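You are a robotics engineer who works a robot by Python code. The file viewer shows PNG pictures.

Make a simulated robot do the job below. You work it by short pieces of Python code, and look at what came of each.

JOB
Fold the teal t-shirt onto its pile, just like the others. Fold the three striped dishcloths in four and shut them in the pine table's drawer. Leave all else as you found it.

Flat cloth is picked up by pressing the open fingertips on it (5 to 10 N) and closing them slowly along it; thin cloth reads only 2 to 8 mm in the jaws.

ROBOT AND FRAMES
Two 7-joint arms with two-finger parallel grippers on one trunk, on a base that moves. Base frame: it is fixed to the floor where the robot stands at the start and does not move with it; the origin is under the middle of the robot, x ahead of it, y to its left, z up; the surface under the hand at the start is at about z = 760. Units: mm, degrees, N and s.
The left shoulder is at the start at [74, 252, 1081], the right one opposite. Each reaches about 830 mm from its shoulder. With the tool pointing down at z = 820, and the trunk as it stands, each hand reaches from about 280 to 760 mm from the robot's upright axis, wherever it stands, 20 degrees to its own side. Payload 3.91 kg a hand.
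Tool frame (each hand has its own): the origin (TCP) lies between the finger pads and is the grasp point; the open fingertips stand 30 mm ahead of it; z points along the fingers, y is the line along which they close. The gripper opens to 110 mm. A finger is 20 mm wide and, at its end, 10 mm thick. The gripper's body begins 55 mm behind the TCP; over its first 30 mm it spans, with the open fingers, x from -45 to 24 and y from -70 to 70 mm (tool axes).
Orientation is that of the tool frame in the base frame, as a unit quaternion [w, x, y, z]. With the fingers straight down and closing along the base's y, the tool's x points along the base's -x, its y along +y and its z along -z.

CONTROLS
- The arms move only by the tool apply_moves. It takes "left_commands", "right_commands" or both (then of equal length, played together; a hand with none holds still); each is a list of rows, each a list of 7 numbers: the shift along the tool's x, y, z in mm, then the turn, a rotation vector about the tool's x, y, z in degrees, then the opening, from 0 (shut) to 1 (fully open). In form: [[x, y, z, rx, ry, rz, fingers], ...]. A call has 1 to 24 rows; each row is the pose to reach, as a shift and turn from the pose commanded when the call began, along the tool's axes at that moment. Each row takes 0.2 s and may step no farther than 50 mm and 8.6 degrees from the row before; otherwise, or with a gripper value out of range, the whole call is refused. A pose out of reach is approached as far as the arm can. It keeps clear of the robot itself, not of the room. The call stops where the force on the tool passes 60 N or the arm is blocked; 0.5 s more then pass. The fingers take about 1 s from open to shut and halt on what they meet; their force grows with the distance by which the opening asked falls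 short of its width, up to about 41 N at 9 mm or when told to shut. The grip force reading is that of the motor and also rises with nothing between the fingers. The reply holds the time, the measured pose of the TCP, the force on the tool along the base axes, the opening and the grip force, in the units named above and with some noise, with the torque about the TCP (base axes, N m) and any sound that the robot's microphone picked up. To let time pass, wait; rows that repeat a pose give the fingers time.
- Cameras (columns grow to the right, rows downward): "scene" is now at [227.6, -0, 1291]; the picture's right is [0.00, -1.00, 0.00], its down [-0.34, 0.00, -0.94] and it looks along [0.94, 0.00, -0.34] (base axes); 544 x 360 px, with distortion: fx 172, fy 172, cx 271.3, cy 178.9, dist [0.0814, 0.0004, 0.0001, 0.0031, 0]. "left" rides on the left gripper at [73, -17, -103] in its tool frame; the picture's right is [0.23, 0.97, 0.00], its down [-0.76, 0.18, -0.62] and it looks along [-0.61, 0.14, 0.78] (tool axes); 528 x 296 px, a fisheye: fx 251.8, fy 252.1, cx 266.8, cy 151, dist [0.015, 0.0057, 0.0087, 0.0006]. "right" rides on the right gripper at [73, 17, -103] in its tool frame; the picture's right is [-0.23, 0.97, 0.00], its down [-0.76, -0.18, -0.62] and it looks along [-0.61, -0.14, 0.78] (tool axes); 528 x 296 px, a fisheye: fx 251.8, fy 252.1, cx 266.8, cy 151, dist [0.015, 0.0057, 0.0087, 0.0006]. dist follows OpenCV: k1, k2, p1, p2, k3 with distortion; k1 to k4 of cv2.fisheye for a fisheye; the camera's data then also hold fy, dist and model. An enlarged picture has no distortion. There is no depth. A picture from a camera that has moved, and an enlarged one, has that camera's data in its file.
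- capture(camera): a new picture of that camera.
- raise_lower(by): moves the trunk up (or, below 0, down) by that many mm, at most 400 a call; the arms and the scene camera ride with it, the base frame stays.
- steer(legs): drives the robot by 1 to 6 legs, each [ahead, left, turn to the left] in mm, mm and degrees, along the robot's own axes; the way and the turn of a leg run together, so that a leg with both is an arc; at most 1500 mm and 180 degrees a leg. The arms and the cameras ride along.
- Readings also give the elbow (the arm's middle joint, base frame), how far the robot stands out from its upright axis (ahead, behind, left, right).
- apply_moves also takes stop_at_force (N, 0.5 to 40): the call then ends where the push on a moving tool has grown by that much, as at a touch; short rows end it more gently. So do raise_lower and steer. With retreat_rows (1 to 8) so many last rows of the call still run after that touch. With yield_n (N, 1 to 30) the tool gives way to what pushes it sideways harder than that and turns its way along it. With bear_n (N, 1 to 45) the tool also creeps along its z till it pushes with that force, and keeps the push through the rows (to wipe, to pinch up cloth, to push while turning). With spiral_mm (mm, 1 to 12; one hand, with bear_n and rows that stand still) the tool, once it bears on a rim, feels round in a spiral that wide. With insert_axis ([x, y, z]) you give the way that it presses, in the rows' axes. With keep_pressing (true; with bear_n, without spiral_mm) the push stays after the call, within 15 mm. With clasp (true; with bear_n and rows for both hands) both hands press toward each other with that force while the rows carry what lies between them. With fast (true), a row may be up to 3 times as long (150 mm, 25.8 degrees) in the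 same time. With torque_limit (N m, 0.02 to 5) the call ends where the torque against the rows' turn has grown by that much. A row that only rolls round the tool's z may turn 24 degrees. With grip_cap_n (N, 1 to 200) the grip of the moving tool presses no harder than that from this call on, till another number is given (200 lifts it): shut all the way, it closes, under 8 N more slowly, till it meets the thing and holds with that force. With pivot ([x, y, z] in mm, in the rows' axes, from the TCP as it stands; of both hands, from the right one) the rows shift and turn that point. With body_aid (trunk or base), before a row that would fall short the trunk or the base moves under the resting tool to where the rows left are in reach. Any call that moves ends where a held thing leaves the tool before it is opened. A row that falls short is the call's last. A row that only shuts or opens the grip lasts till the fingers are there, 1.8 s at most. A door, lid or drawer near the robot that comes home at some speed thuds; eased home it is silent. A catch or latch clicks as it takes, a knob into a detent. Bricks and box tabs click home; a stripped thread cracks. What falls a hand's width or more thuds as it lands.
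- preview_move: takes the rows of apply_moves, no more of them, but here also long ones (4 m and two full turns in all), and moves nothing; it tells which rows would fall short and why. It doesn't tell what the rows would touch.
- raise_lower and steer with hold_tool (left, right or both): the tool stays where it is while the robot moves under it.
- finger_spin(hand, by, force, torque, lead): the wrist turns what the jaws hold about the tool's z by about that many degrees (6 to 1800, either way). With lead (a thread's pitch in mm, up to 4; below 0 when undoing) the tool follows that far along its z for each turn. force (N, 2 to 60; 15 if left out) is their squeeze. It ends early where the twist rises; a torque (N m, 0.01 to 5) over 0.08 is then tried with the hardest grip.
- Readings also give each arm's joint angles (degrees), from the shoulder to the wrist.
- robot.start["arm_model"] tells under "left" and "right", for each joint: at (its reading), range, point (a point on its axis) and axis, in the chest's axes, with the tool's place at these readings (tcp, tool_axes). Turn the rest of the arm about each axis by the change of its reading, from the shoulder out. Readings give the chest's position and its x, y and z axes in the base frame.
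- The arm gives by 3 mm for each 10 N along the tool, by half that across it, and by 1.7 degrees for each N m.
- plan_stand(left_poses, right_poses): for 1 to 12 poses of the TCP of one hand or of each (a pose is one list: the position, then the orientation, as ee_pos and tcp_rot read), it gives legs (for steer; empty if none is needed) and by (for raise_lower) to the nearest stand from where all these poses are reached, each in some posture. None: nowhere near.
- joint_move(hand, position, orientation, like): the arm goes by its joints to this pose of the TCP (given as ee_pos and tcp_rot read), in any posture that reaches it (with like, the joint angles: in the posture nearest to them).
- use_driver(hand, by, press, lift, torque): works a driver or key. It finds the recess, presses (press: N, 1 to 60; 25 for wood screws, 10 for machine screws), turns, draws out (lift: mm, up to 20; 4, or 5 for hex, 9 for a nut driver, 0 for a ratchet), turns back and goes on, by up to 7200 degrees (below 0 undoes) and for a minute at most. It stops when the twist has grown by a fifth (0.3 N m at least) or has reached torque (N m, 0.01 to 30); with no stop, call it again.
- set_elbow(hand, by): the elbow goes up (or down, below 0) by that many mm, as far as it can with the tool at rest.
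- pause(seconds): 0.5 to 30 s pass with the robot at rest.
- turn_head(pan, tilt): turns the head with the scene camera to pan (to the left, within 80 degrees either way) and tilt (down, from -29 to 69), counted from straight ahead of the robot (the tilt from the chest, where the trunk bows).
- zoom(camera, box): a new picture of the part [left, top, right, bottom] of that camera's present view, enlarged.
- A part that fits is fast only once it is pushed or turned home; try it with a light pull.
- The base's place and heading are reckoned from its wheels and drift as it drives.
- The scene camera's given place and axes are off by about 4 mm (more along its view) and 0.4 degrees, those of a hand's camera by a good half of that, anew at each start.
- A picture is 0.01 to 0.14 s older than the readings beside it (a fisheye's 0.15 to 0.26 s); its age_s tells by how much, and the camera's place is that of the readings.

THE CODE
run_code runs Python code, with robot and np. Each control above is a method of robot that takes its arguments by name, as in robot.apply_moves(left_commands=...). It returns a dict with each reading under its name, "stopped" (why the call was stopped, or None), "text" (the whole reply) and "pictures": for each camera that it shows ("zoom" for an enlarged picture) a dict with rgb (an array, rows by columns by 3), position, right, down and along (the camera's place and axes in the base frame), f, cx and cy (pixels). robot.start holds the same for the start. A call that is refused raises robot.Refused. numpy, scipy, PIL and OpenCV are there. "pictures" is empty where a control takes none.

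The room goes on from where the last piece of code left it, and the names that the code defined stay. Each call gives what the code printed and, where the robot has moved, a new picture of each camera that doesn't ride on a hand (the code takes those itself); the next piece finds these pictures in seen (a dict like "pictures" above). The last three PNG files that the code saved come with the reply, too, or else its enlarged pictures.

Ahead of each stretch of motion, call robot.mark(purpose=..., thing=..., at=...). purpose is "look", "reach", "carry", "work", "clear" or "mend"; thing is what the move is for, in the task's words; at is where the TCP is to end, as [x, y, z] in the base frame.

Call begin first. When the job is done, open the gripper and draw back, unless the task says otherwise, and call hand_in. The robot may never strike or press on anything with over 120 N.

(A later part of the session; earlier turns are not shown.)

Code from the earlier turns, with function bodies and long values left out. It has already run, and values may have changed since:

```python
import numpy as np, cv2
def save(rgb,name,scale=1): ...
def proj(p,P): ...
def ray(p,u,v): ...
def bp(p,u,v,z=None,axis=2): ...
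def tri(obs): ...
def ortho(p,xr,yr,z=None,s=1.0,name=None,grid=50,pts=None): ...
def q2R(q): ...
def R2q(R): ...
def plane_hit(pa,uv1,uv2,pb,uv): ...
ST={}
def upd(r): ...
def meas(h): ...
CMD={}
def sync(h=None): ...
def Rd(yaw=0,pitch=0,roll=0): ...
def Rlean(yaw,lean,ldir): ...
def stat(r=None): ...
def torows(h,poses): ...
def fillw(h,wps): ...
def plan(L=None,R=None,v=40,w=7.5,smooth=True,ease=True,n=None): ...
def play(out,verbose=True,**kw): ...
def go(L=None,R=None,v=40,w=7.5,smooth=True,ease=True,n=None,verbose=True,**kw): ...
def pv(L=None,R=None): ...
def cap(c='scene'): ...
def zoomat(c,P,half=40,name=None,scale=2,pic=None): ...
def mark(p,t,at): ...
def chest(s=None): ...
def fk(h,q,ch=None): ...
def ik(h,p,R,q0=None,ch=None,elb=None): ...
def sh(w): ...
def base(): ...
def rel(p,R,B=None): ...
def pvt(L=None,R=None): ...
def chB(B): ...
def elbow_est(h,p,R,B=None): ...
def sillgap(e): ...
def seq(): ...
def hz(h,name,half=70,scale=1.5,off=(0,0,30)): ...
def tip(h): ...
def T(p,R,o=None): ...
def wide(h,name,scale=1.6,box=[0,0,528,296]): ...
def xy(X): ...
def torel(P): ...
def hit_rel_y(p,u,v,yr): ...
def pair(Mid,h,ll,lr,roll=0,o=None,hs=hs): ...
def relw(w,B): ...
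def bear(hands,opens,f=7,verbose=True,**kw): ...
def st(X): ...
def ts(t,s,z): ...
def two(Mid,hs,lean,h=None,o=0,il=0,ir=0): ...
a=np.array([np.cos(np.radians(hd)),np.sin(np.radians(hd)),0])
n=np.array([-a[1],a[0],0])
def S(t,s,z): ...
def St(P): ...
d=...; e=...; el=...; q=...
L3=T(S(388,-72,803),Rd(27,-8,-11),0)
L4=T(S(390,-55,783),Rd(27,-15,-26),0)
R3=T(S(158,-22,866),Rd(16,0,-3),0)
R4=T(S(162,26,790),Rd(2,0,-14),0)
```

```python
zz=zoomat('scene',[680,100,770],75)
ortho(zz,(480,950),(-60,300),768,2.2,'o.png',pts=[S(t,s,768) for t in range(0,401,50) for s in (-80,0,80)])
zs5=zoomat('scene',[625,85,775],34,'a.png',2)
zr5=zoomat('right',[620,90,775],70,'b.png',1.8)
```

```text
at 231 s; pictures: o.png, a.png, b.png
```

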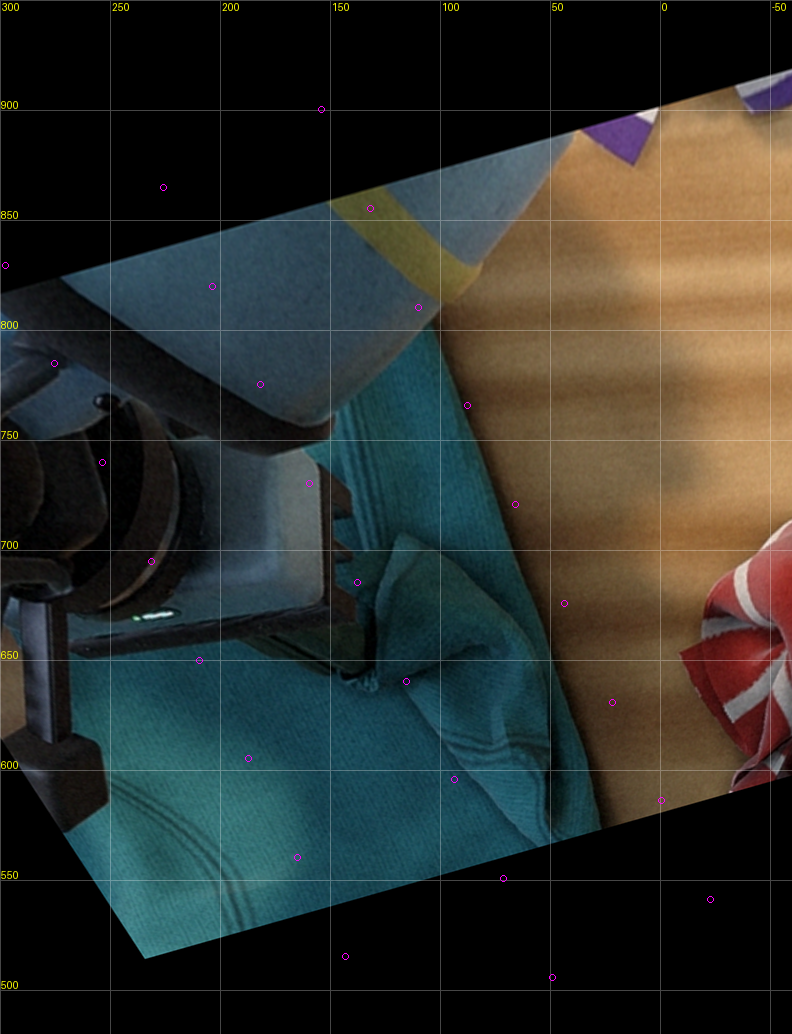

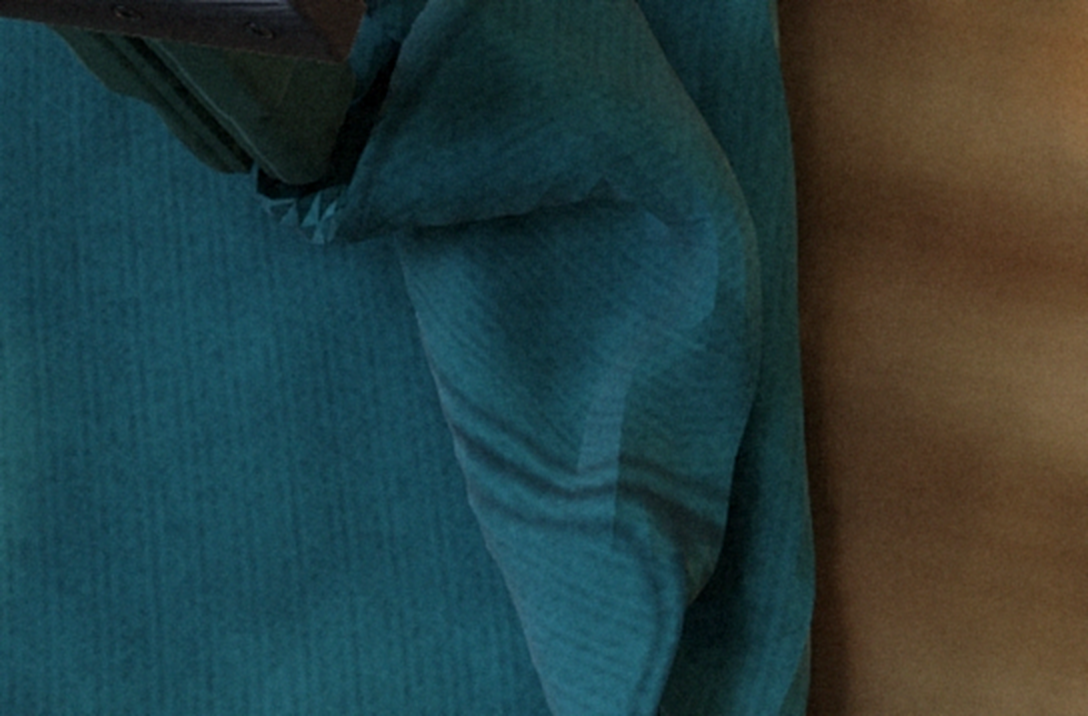

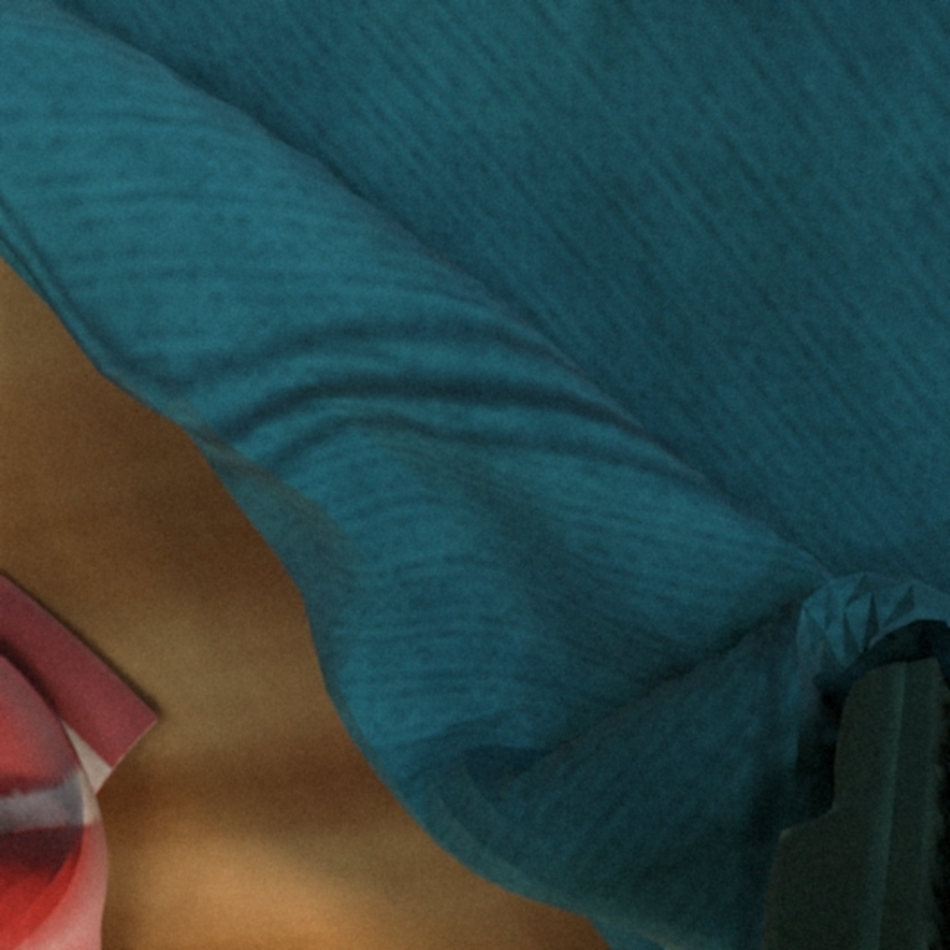

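```python
p0=tip('R');R0=CMD['R'][1]
mark('mend','t-shirt sleeve, turned-back half',T([680,85,850],Rd(35,5,12))[0])
play({'R':[T(p0+[0,2,-2],R0,0.08),T(p0+[0,6,2],R0,0.16),T(p0+[0,10,14],R0,0.2)]},verbose=False)
go(R=[T(p0+[8,0,50],Rd(12,2,-6),0.25),T([685,75,852],Rd(35,5,14),0.28)],v=35)
zs5=zoomat('scene',[655,100,775],40,'a.png',2)
zr6=zoomat('right',[655,105,775],85,'b.png',1.8)
```

```text
L [881.3 185.7 803.3] z [-0.01 -0.5  -0.87] y [-0.51  0.75 -0.43] F [-0.1, -0.2, 0.7] gap 3.0 41.1 elb [584.9, 357.9, 994.0] J [103, 15, -76, 52, 100, -78, 46]
R [686.4  68.3 876.7] z [-0.07  0.25 -0.97] y [-0.57  0.78  0.25] F [-0.5, -0.4, -0.5] gap 28.8 0.1 elb [769.1, -277.1, 1106.1] J [125, 21, -99, 115, -89, 66, -106]
t 233.7 base [295.9, -49.6, 15.7] out [710.0, 310.0, 390.0, 410.0] trunk [-347.0, 167.0] chest [350.1, -35.3, 1093.4] head [0.0, 51.9]
at 234 s; pictures: scene, a.png, b.png
```

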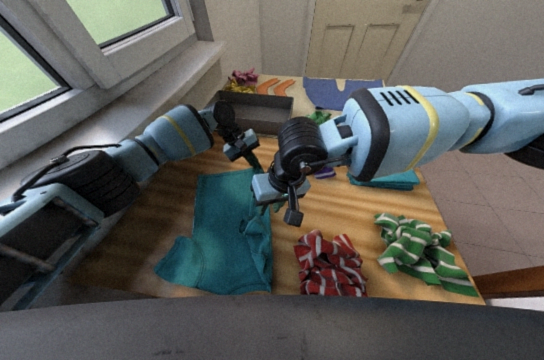

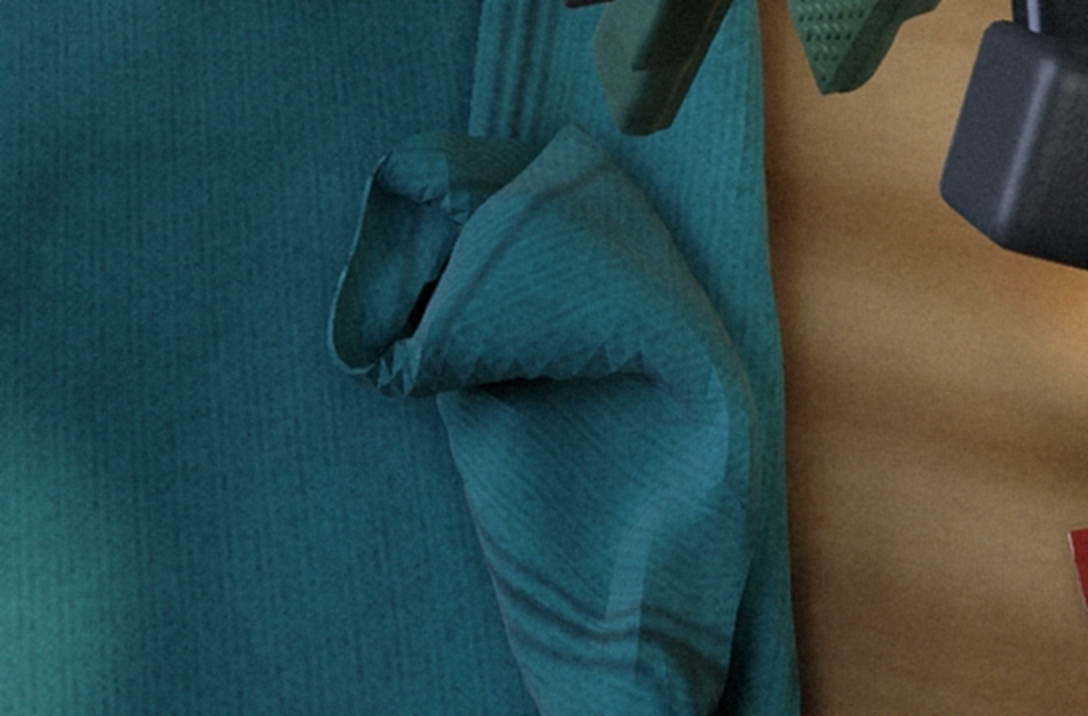

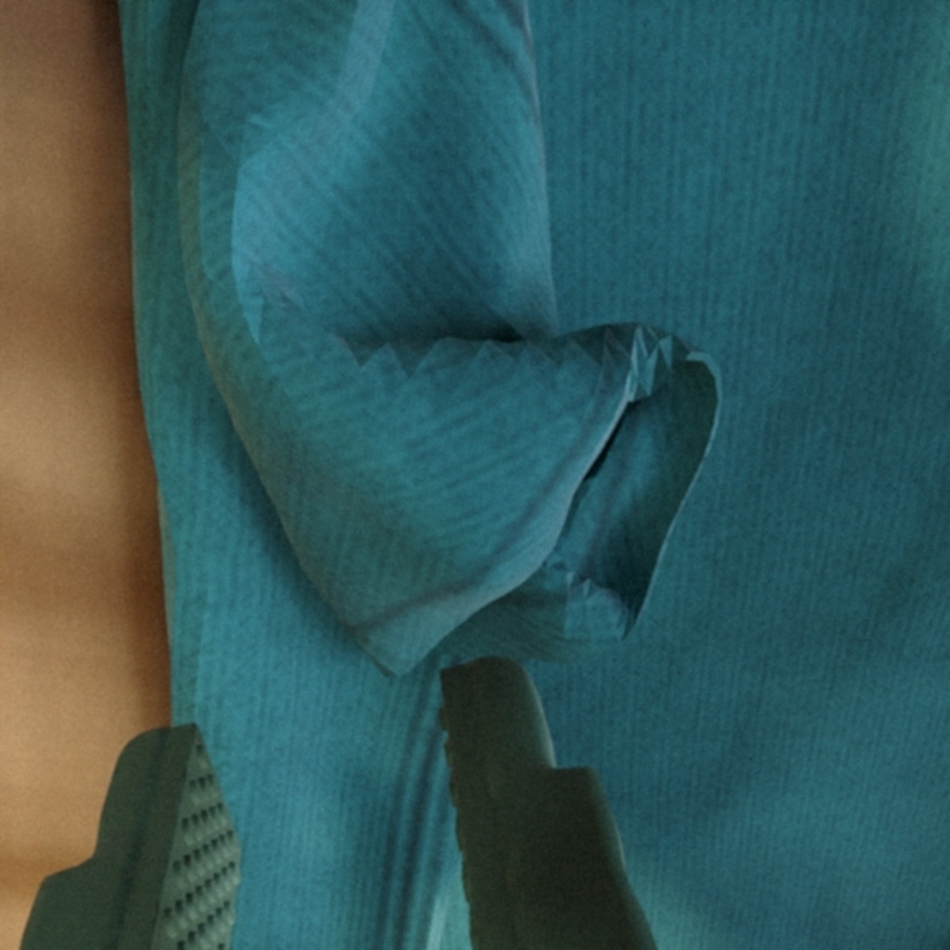

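```python
pR,RR=meas('R')
Q=pR+RR.apply([10,-14.4,29]);o,d=ray(zr6,196/1.8,725/1.8);Qf=o+d*((Q-o)@d);du=np.array([824,92])-proj(zs5,Qf)*2;print(Qf.round(1),du)
def tr2(us,ur,du=du): return tri([(zs5,(us[0]-du[0])/2,(us[1]-du[1])/2),(zr6,ur[0]/1.8,ur[1]/1.8)])
for k in (1,0.7):
  for nm,us,ur in [('top corner',(570,125),(392,676)),('stitch@edge',(608,158),(355,632)),('pleat',(398,380),(650,345)),('low corner',(385,157),(628,636)),('crease end',(650,375),(340,340)),('lowply',(372,370),(693,354))]:
    X,e=tr2(us,ur,du*k);print(k,nm,X.round(1),e,St(X))
```

```text
[687.   56.8 844.8] [ 26.46311973 -30.80281115]
1 top corner [704.3 119.3 762.7] [1.1, 1.1] [209.1 -24.6 762.7]
1 stitch@edge [699.  108.9 761.1] [0.2, 0.2] [199.7 -31.6 761.1]
1 pleat [632.5 127.8 784.7] [1.0, 1.0] [148.4  14.8 784.7]
1 low corner [675.1 147.5 789.4] [0.6, 0.6] [195.3  13.6 789.4]
1 crease end [650.1  81.8 775.2] [1.1, 1.1] [143.9 -34.3 775.2]
1 lowply [630.9 131.6 791.5] [1.0, 1.0] [148.6  18.9 791.5]
0.7 top corner [703.1 116.7 768.8] [0.0, 0.0] [206.9 -26.4 768.8]
0.7 stitch@edge [697.3 106.  768.6] [0.7, 0.7] [196.9 -33.5 768.6]
0.7 pleat [632.7 125.3 789.6] [1.5, 1.5] [147.5  12.4 789.6]
0.7 low corner [674.9 145.1 793.4] [0.3, 0.3] [194.1  11.5 793.4]
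0.7 crease end [649.3  79.2 783.7] [1.4, 1.4] [142.  -36.3 783.7]
0.7 lowply [631.2 129.2 796. ] [1.5, 1.5] [147.8  16.6 796. ]
at 234 s; pictures: none, as the robot has not moved
```

```python
Rg=Rlean(42,36,132)
pre=T([704,68,815],Rg,0.26)
print(pvt(R=[pre]))
mark('mend','t-shirt sleeve top corner',pre[0])
go(R=[pre],v=30)
zr7=zoomat('right',[665,100,782],80,'a.png',1.8)
print(zr6['position'],zr7['position'])
```

```text
every row is in reach
L [881.3 185.9 803.4] z [-0.01 -0.5  -0.87] y [-0.51  0.75 -0.43] F [0.3, 0.0, 0.9] gap 3.0 41.0 elb [585.0, 356.1, 995.0] J [103, 15, -76, 52, 100, -78, 46]
R [714.1  56.4 835. ] z [-0.4   0.44 -0.81] y [-0.54  0.6   0.59] F [-0.8, -0.8, -0.7] gap 28.8 0.0 elb [759.1, -332.2, 1028.2] J [110, 30, -93, 103, -73, 58, -141]
t 235.1 base [295.9, -49.6, 15.7] out [710.0, 310.0, 380.0, 460.0] trunk [-347.0, 167.0] chest [349.9, -35.2, 1096.1] head [0.0, 51.9]
[625.1  14.  974.4] [692.5 -27.3 928.7]
at 235 s; pictures: scene, a.png
```

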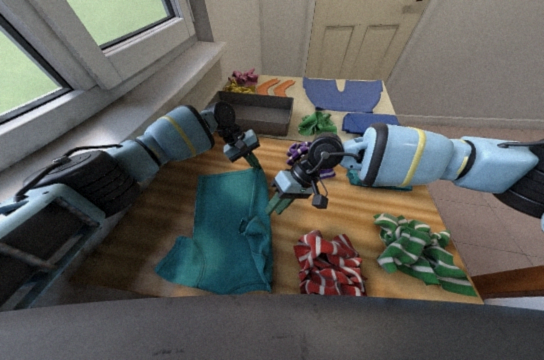

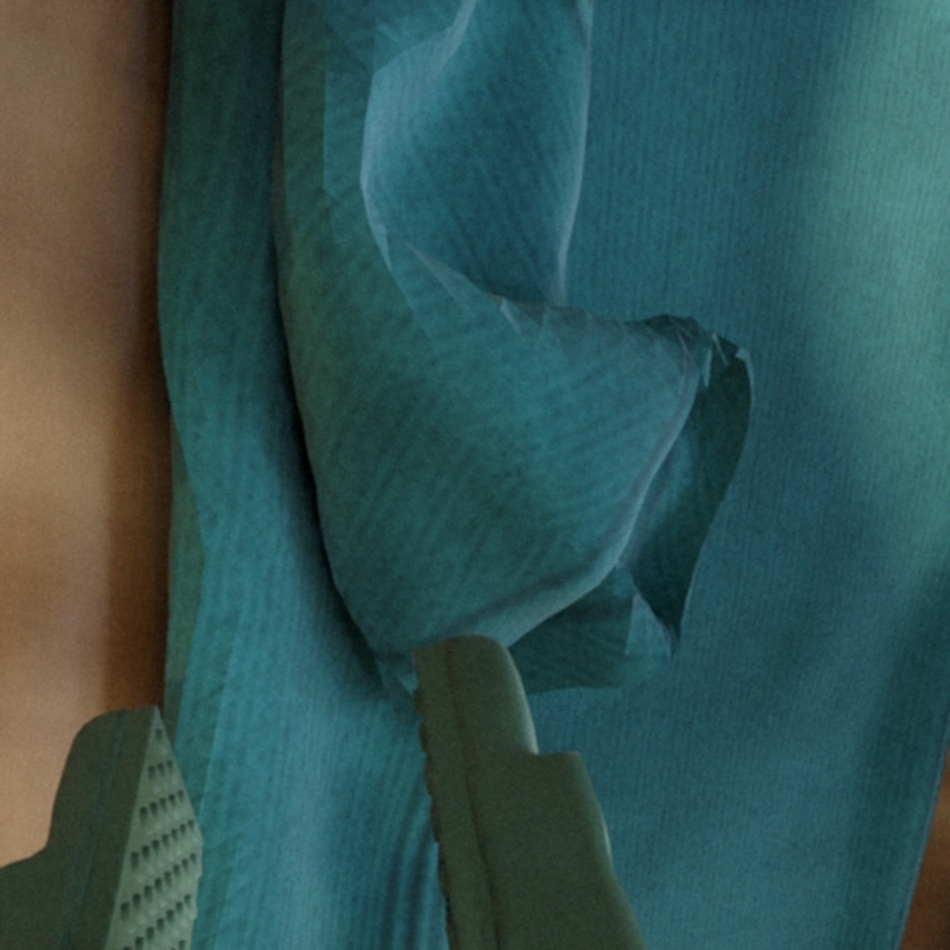

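```python
for nm,u6,u7 in [('top corner',(392,676),(412,695)),('stitch@edge',(355,632),(372,650)),('pleat',(635,323),(690,318)),('low corner',(628,636),(676,650)),('lowply',(693,354),(735,352)),('ridge',(260,342),(388,262)),('v',(558,562),(622,568))]:
    X,e=tri([(zr6,u6[0]/1.8,u6[1]/1.8),(zr7,u7[0]/1.8,u7[1]/1.8)]);print(nm,X.round(1),e,St(X))
# top edge: silhouette in zr7 against segments in zr6
E6=[(355,632),(300,570),(265,480),(225,400),(195,310),(180,200),(183,100)]
E7=[(372,650),(335,590),(318,520),(303,430),(288,340),(280,230),(282,100)]
for u7 in E7:
    best=None
    for i in range(len(E6)-1):
        X=plane_hit(zr6,np.array(E6[i])/1.8,np.array(E6[i+1])/1.8,zr7,np.array(u7)/1.8)
        v=proj(zr6,X)[1]*1.8
        if E6[i+1][1]-2<=v<=E6[i][1]+2: best=X
    print(u7,None if best is None else (best.round(1),St(best)))
F6=[(172,700),(160,490),(138,330),(125,100)];F7=[(165,690),(172,500),(165,350),(165,150)]
for u7 in F7:
    for i in range(len(F6)-1):
        X=plane_hit(zr6,np.array(F6[i])/1.8,np.array(F6[i+1])/1.8,zr7,np.array(u7)/1.8);v=proj(zr6,X)[1]*1.8
        if F6[i+1][1]-2<=v<=F6[i][1]+2: print('fold',X.round(1),St(X))
```

```text
top corner [694.7 106.2 786.9] [1.8, 1.8] [194.7 -32.1 786.9]
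stitch@edge [690.4  98.1 783.3] [1.3, 1.3] [187.3 -37.5 783.3]
pleat [630.5 116.9 796.9] [1.3, 1.3] [141.7   5.8 796.9]
low corner [672.3 138.7 802.2] [0.2, 0.2] [189.    6.9 802.2]
lowply [630.7 127.5 798.2] [1.1, 1.1] [146.6  15.3 798.2]
ridge [650.2  61.5 803. ] [0.4, 0.4] [135.1 -52.6 803. ]
v [665.2 120.6 800.6] [0.6, 0.6] [174.6  -6.2 800.6]
(372, 650) (array([689.6,  95.9, 784.3]), array([185.6, -39.1, 784.3]))
(335, 590) (array([684. ,  85.7, 784.2]), array([176. , -45.7, 784.2]))
(318, 520) (array([676.5,  78.6, 784.4]), array([166.2, -48.8, 784.4]))
(303, 430) (array([667.7,  69.9, 786.7]), array([154.4, -52.8, 786.7]))
(288, 340) (array([659.9,  61.6, 789.4]), array([143.7, -56.7, 789.4]))
(280, 230) (array([650.8,  54.1, 792.2]), array([132.3, -59.5, 792.2]))
(282, 100) (array([640. ,  48.5, 793.3]), array([120.1, -59.7, 793.3]))
fold [705.2  69.4 776.9] [187.8 -69.7 776.9]
fold [681.5  60.7 777.4] [162.7 -67.1 777.4]
fold [665.4  53.4 776.6] [145.1 -66.5 776.6]
fold [645.7  45.7 776.2] [124.  -64.8 776.2]
at 235 s; pictures: none, as the robot has not moved
```

```python
Rg=Rlean(44,38,134)
ax=np.array([np.cos(np.radians(134)),np.sin(np.radians(134)),0])
G=np.array([683,86,783.])+12*ax
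zt=Rg.apply([0,0,1])
mark('mend','t-shirt sleeve top corner',T(G,Rg)[0])
go(R=[T(G-24*zt,Rg,0.33),T(G,Rg,0.33)],v=12,stop_at_force=5)
print(tip('R'))
z=hz('R','a.png',60,1.8)
z=zoomat('scene',[675,95,780],30,'b.png',2)
```

```text
STOP stopped in row 6 (right hand): the force on the tool changed by as much as was asked; the commanded pose now lies on the row's line, as far along as the tool got ["right joints allow a turn about the tool's z of: [360.0, -30.0]", 'stops so far: 1', "stopped in row 6 (right hand): the force on the tool changed by as much as was asked; the commanded pose now lies on the row's line, as far along as the tool got"]
L [881.2 185.7 803.3] z [-0.01 -0.5  -0.87] y [-0.51  0.75 -0.43] F [0.1, -0.2, 1.0] gap 3.0 41.0 elb [585.0, 356.1, 995.0] J [103, 15, -76, 52, 100, -78, 46]
R [686.5  82.5 805.2] z [-0.43  0.44 -0.79] y [-0.55  0.57  0.62] F [-0.2, -1.2, 1.7] gap 35.7 0.1 elb [758.0, -306.0, 1003.9] J [106, 26, -94, 102, -75, 55, -141]
t 238.0 base [295.9, -49.6, 15.7] out [710.0, 310.0, 380.0, 440.0] trunk [-350.0, 165.0] chest [349.8, -35.2, 1096.1] head [0.0, 51.9]
[674.84072191  94.4641996  783.98870201]
at 238 s; pictures: scene, a.png, b.png
```

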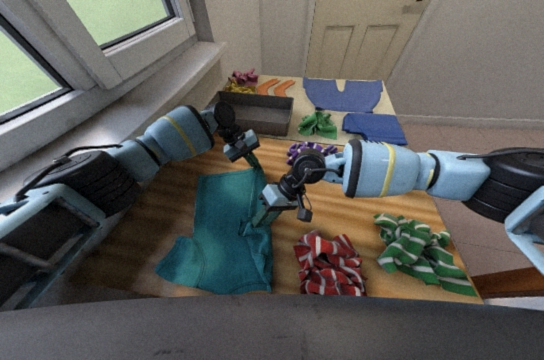

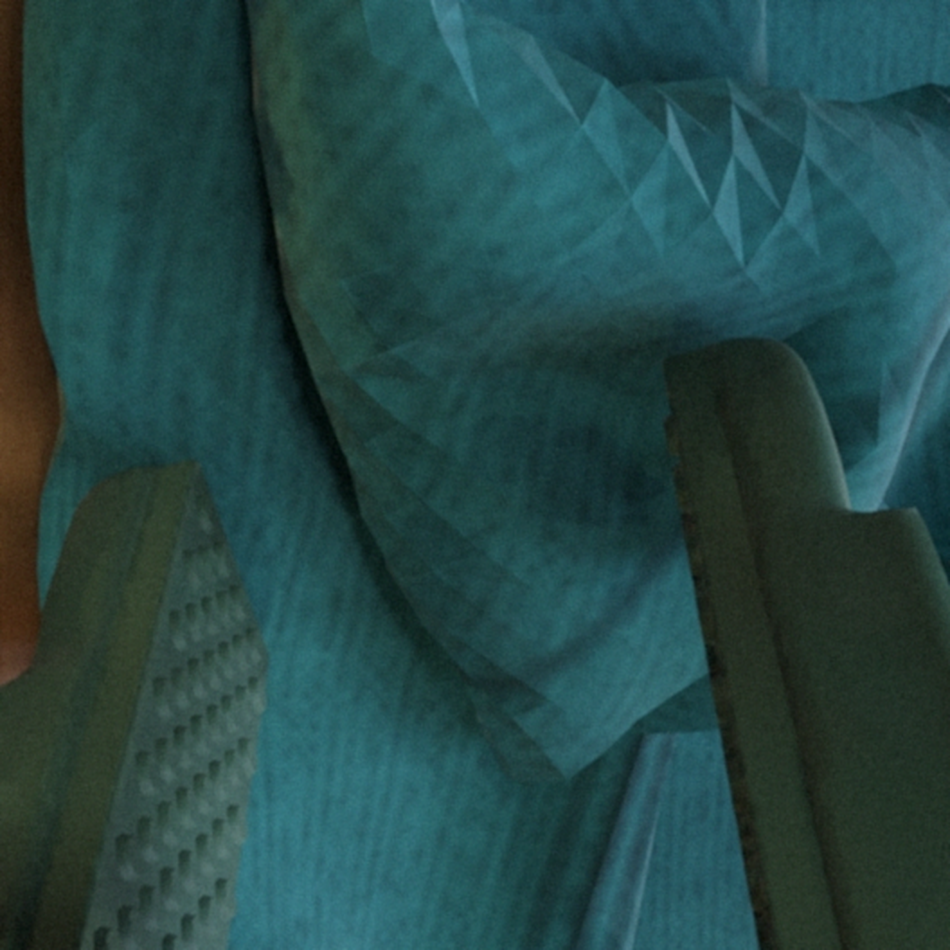

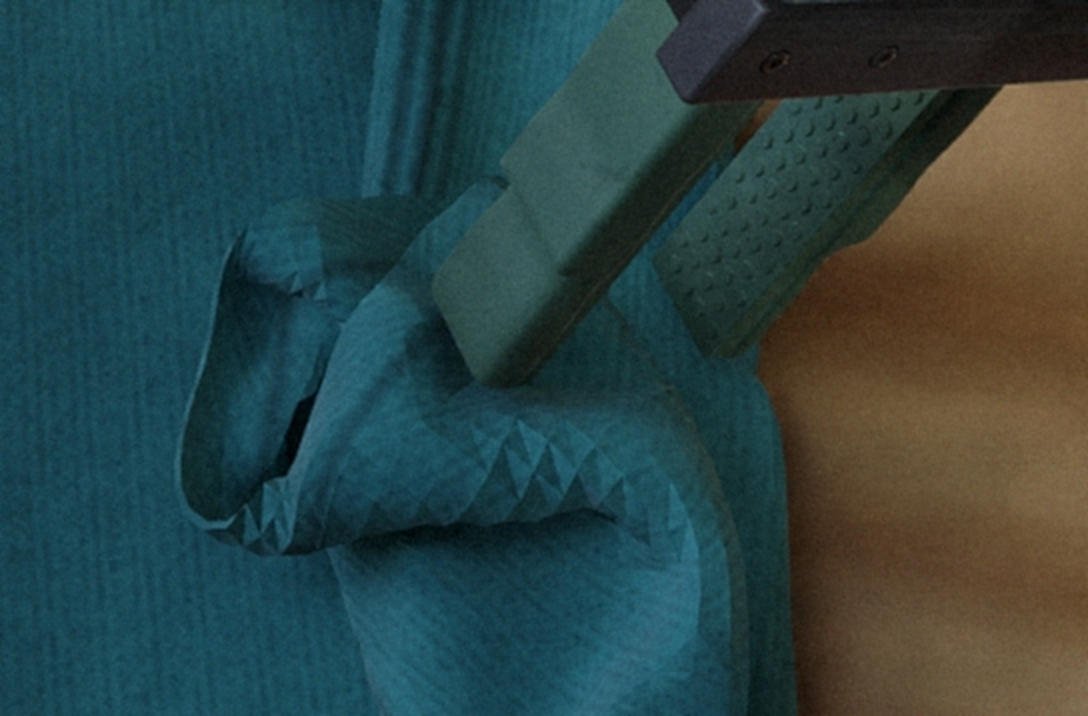

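```python
p0=tip('R');Rg=CMD['R'][1]
mark('mend','t-shirt sleeve top corner',T(p0,Rg)[0])
play({'R':[T(p0+2*ax+[0,0,-1],Rg,0.27),T(p0+3.5*ax+[0,0,-3],Rg,0.2),T(p0+4*ax+[0,0,-4.5],Rg,0.13),T(p0+4*ax+[0,0,-5],Rg,0.06),T(p0+4*ax+[0,0,-5],Rg,0),T(p0+4*ax+[0,0,-5],Rg,0),T(p0+4*ax+[0,0,-5],Rg,0)]})
z=hz('R','a.png',60,1.8)
z=zoomat('scene',[675,95,780],30,'b.png',2)
```

```text
L [881.2 185.9 803.5] z [-0.01 -0.5  -0.87] y [-0.51  0.75 -0.43] F [0.2, -0.3, 0.8] gap 3.0 40.6 elb [584.8, 357.0, 995.1] J [103, 15, -76, 52, 100, -78, 46]
R [683.7  84.9 799.7] z [-0.43  0.44 -0.79] y [-0.55  0.57  0.62] F [-0.5, -1.3, -0.5] gap 2.1 35.9 elb [757.2, -302.9, 1001.0] J [105, 25, -94, 101, -76, 54, -141]
t 240.3 base [295.9, -49.6, 15.7] out [710.0, 310.0, 380.0, 430.0] trunk [-350.0, 165.0] chest [350.0, -35.1, 1096.1] head [0.0, 51.9]
at 240 s; pictures: scene, a.png, b.png
```

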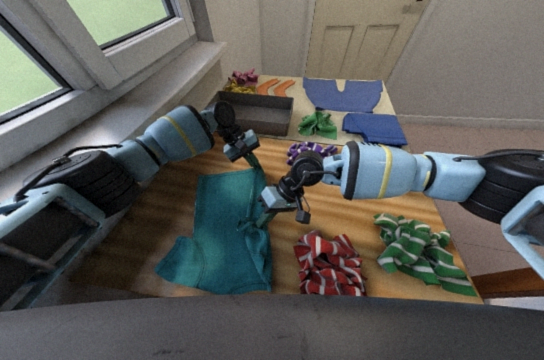

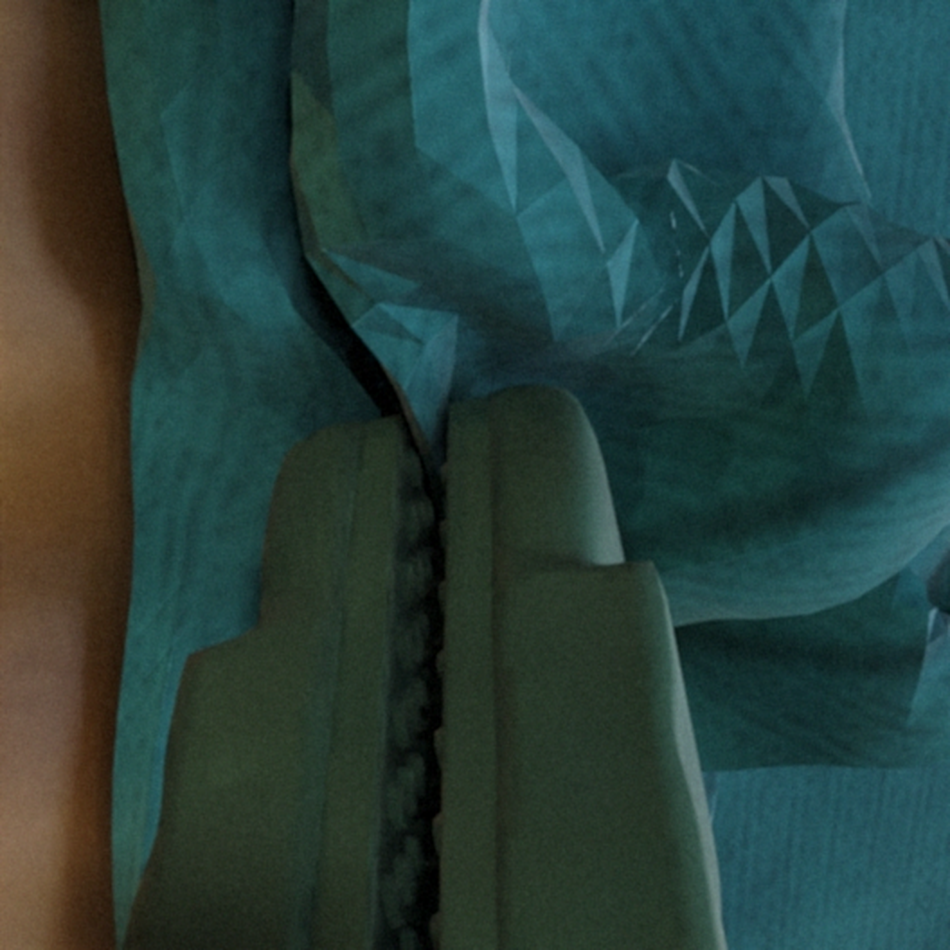

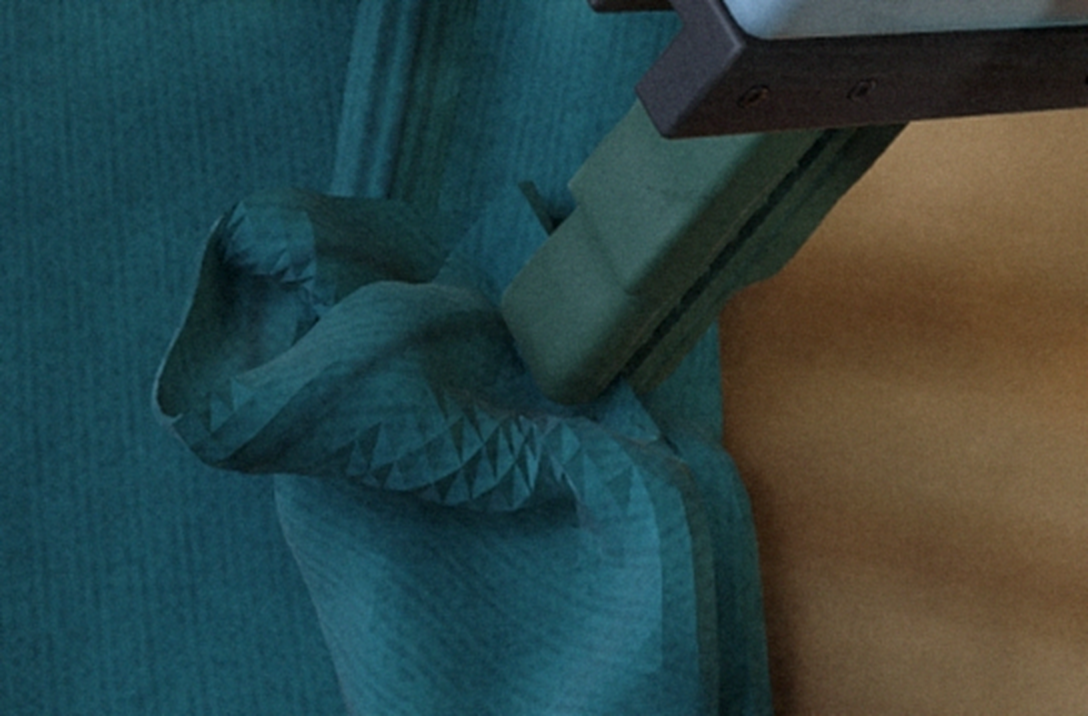

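```python
R1=T(S(150,-62,825),Rlean(46,28,132),0);R2=T(S(118,-96,876),Rlean(52,14,130),0)
R3=T(S(108,-25,862),Rlean(62,4,140),0);R4=T(S(110,34,786),Rlean(74,-10,150),0)
print(pvt(R=[R1,R2,R3,R4]))
mark('mend','t-shirt sleeve, lay it flat',R4[0])
go(R=[R1,R2],v=24)
zz=zoomat('scene',[640,70,800],70,'a.png',2)
wide('R','b.png')
```

```text
every row is in reach
L [881.2 185.8 803.5] z [-0.01 -0.5  -0.87] y [-0.51  0.75 -0.43] F [0.3, -0.5, 0.9] gap 3.0 40.9 elb [584.8, 357.0, 995.1] J [103, 15, -76, 52, 100, -78, 46]
R [658.3   8.8 901.5] z [-0.16  0.18 -0.97] y [-0.77  0.59  0.24] F [0.1, -0.6, -0.4] gap 2.1 35.9 elb [764.0, -324.1, 1116.1] J [127, 29, -96, 124, -82, 71, -123]
t 242.2 base [295.9, -49.6, 15.7] out [710.0, 310.0, 380.0, 460.0] trunk [-350.0, 165.0] chest [350.1, -35.0, 1095.9] head [0.0, 51.9]
at 242 s; pictures: scene, a.png, b.png
```

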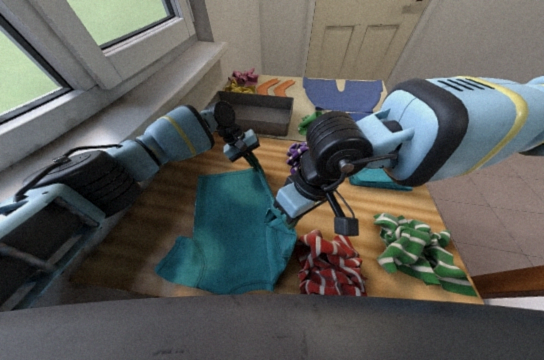

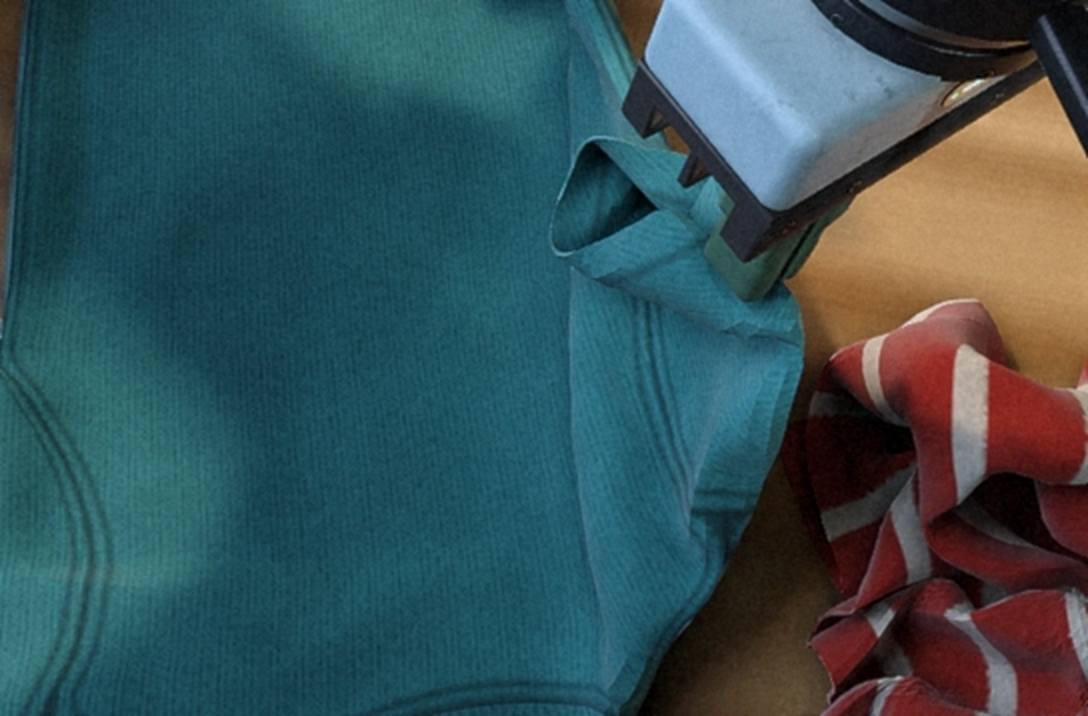

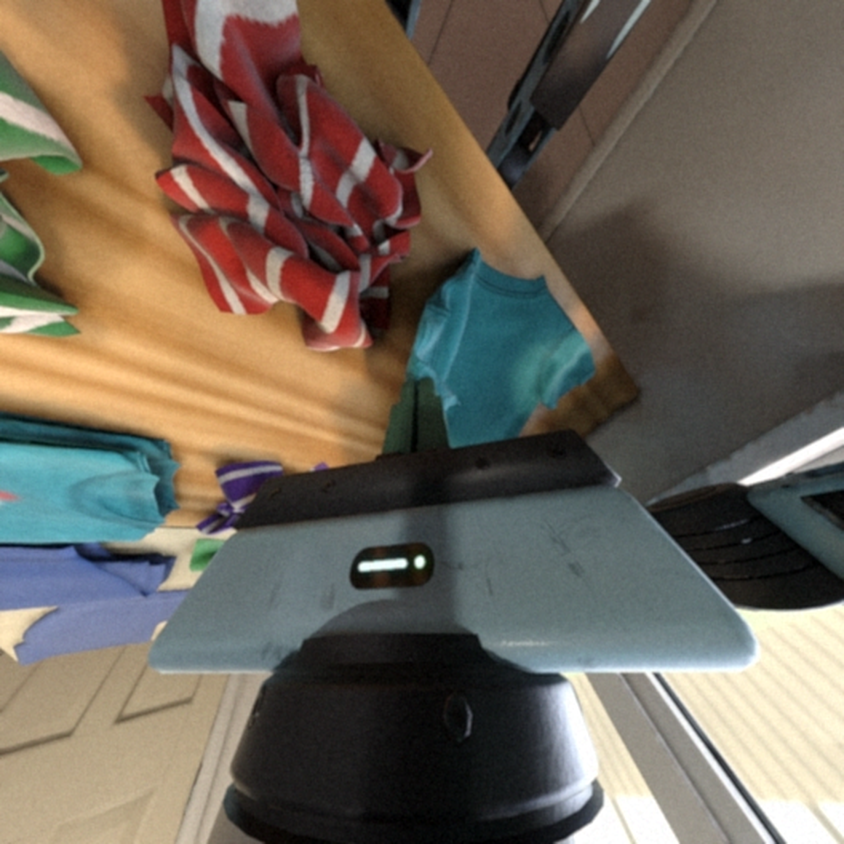

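```python
Ra=T(S(112,-104,896),Rlean(54,14,130),0);Rb=T(S(110,-112,884),Rlean(55,14,130),0)
R2=T(S(108,-75,886),Rlean(58,10,135),0)
R3=T(S(108,-15,858),Rlean(64,2,140),0);R4=T(S(110,33,788),Rlean(74,-12,150),0)
print(pvt(R=[Ra,Rb,R2,R3,R4]))
go(R=[Ra,Rb,R2,R3,R4],v=22)
zz=zoomat('scene',[640,90,770],75,'a.png',2)
ortho(zz,(480,850),(-60,300),768,2.2,'o.png',pts=[S(t,s,768) for t in range(0,401,50) for s in (-80,0,80)])
wide('R','b.png')
```

```text
every row is in reach
L [881.2 185.7 803.6] z [-0.01 -0.5  -0.87] y [-0.51  0.75 -0.43] F [-0.3, -0.1, 0.5] gap 3.0 40.9 elb [585.0, 357.9, 993.0] J [104, 15, -76, 52, 100, -78, 46]
R [584.9 129.  813.6] z [ 0.18 -0.1  -0.98] y [-0.94  0.26 -0.2 ] F [0.4, -0.2, 0.6] gap 2.1 36.1 elb [714.9, -90.1, 1106.0] J [127, -12, -108, 103, -92, 80, -122]
t 245.6 base [295.9, -49.6, 15.7] out [710.0, 310.0, 390.0, 320.0] trunk [-350.0, 165.0] chest [350.3, -34.9, 1092.8] head [0.0, 51.9]
at 246 s; pictures: scene, a.png, o.png, b.png
```

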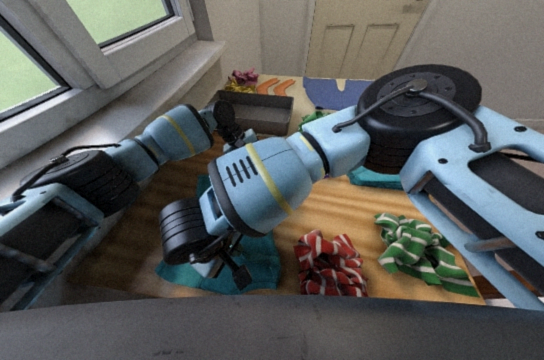

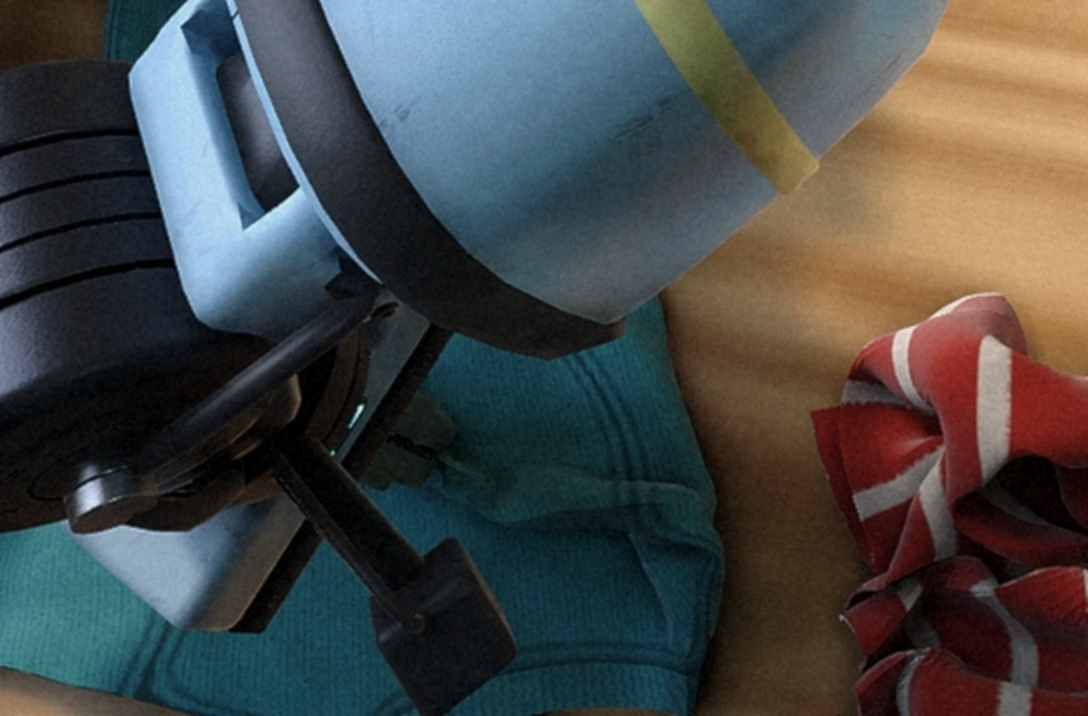

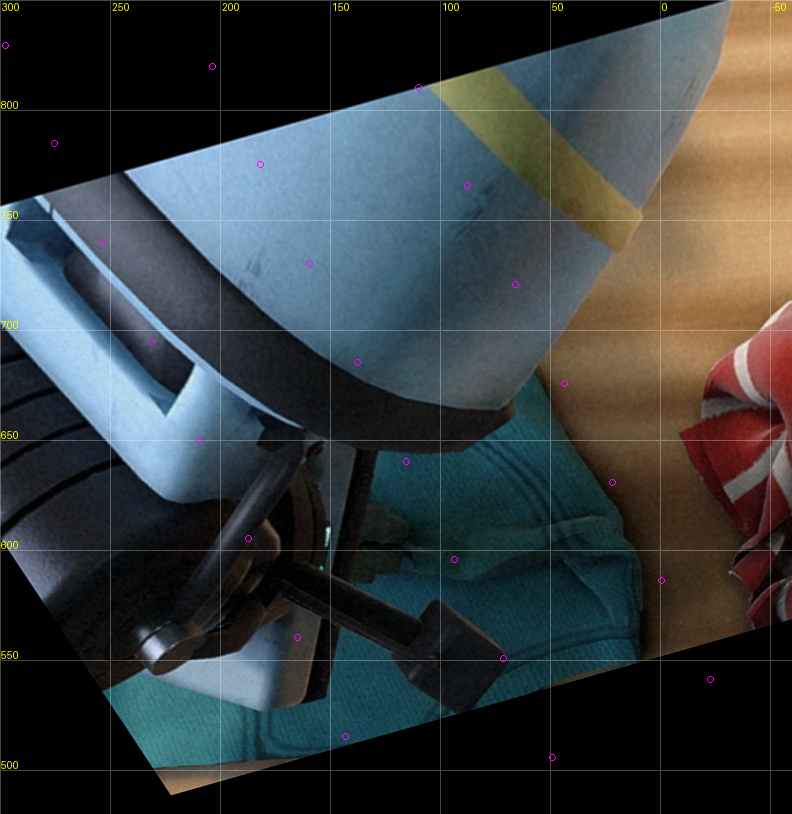

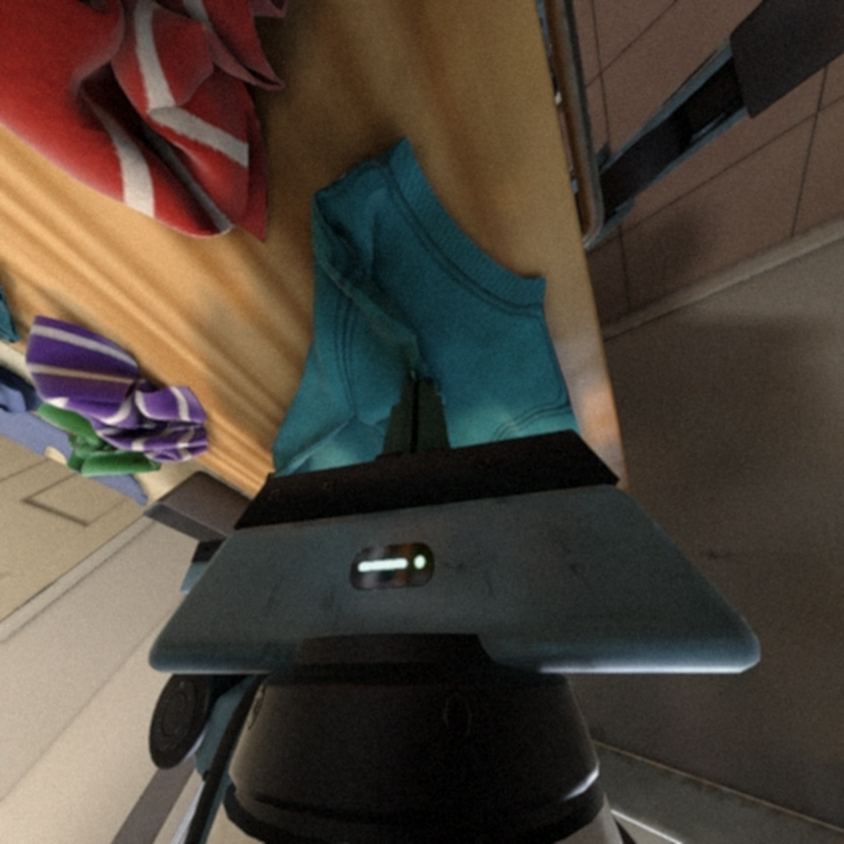

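```python
Rr=Rlean(72,-20,165)
go(R=[T(S(97,36,781),Rr,0)],v=10,verbose=False)
pL=tip('L');RL=CMD['L'][1];pR=tip('R')
mark('clear','teal t-shirt',T([640,0,900],Rd(30,5,10))[0])
zl=RL.apply([0,0,1]);zr_=Rr.apply([0,0,1])
play({'L':[T(pL,RL,0.07),T(pL-3*zl+2*n,RL,0.13),T(pL-12*zl+6*n,RL,0.17),T(pL-30*zl+12*n,RL,0.2)],
      'R':[T(pR,Rr,0.07),T(pR-3*zr_-2*a,Rr,0.13),T(pR-12*zr_-5*a,Rr,0.17),T(pR-30*zr_-8*a,Rr,0.2)]},verbose=False)
go(L=[T(pL+[0,30,60],Rd(24,-8,-14),0.25),T([860,250,880],Rd(20,0,0),0.28)],R=[T(pR+[0,0,70],Rlean(60,-8,165),0.25),T([640,20,890],Rd(30,5,14),0.28)],v=35)
zz=zoomat('scene',[680,150,770],105)
ortho(zz,(450,950),(-60,400),768,2.0,'o.png',pts=[S(t,s,768) for t in range(0,401,50) for s in (-80,0,80)])
wide('R','b.png');wide('L','c.png')
```

```text
L [860.7 251.  903.3] z [ 0. -0. -1.] y [-0.34  0.94 -0.  ] F [-0.1, 0.5, -0.2] gap 29.7 0.1 elb [583.0, 385.9, 1082.0] J [119, 20, -86, 68, 87, -92, 51]
R [641.5  12.4 915.2] z [-0.05  0.25 -0.97] y [-0.51  0.83  0.24] F [-0.6, -0.5, -0.5] gap 29.7 0.0 elb [762.9, -318.0, 1041.0] J [111, 28, -78, 131, -95, 86, -93]
t 251.6 base [295.9, -49.6, 15.7] out [680.0, 310.0, 410.0, 450.0] trunk [-350.0, 165.0] chest [349.9, -35.2, 1096.5] head [0.0, 51.9]
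at 252 s; pictures: scene, o.png, b.png, c.png
```

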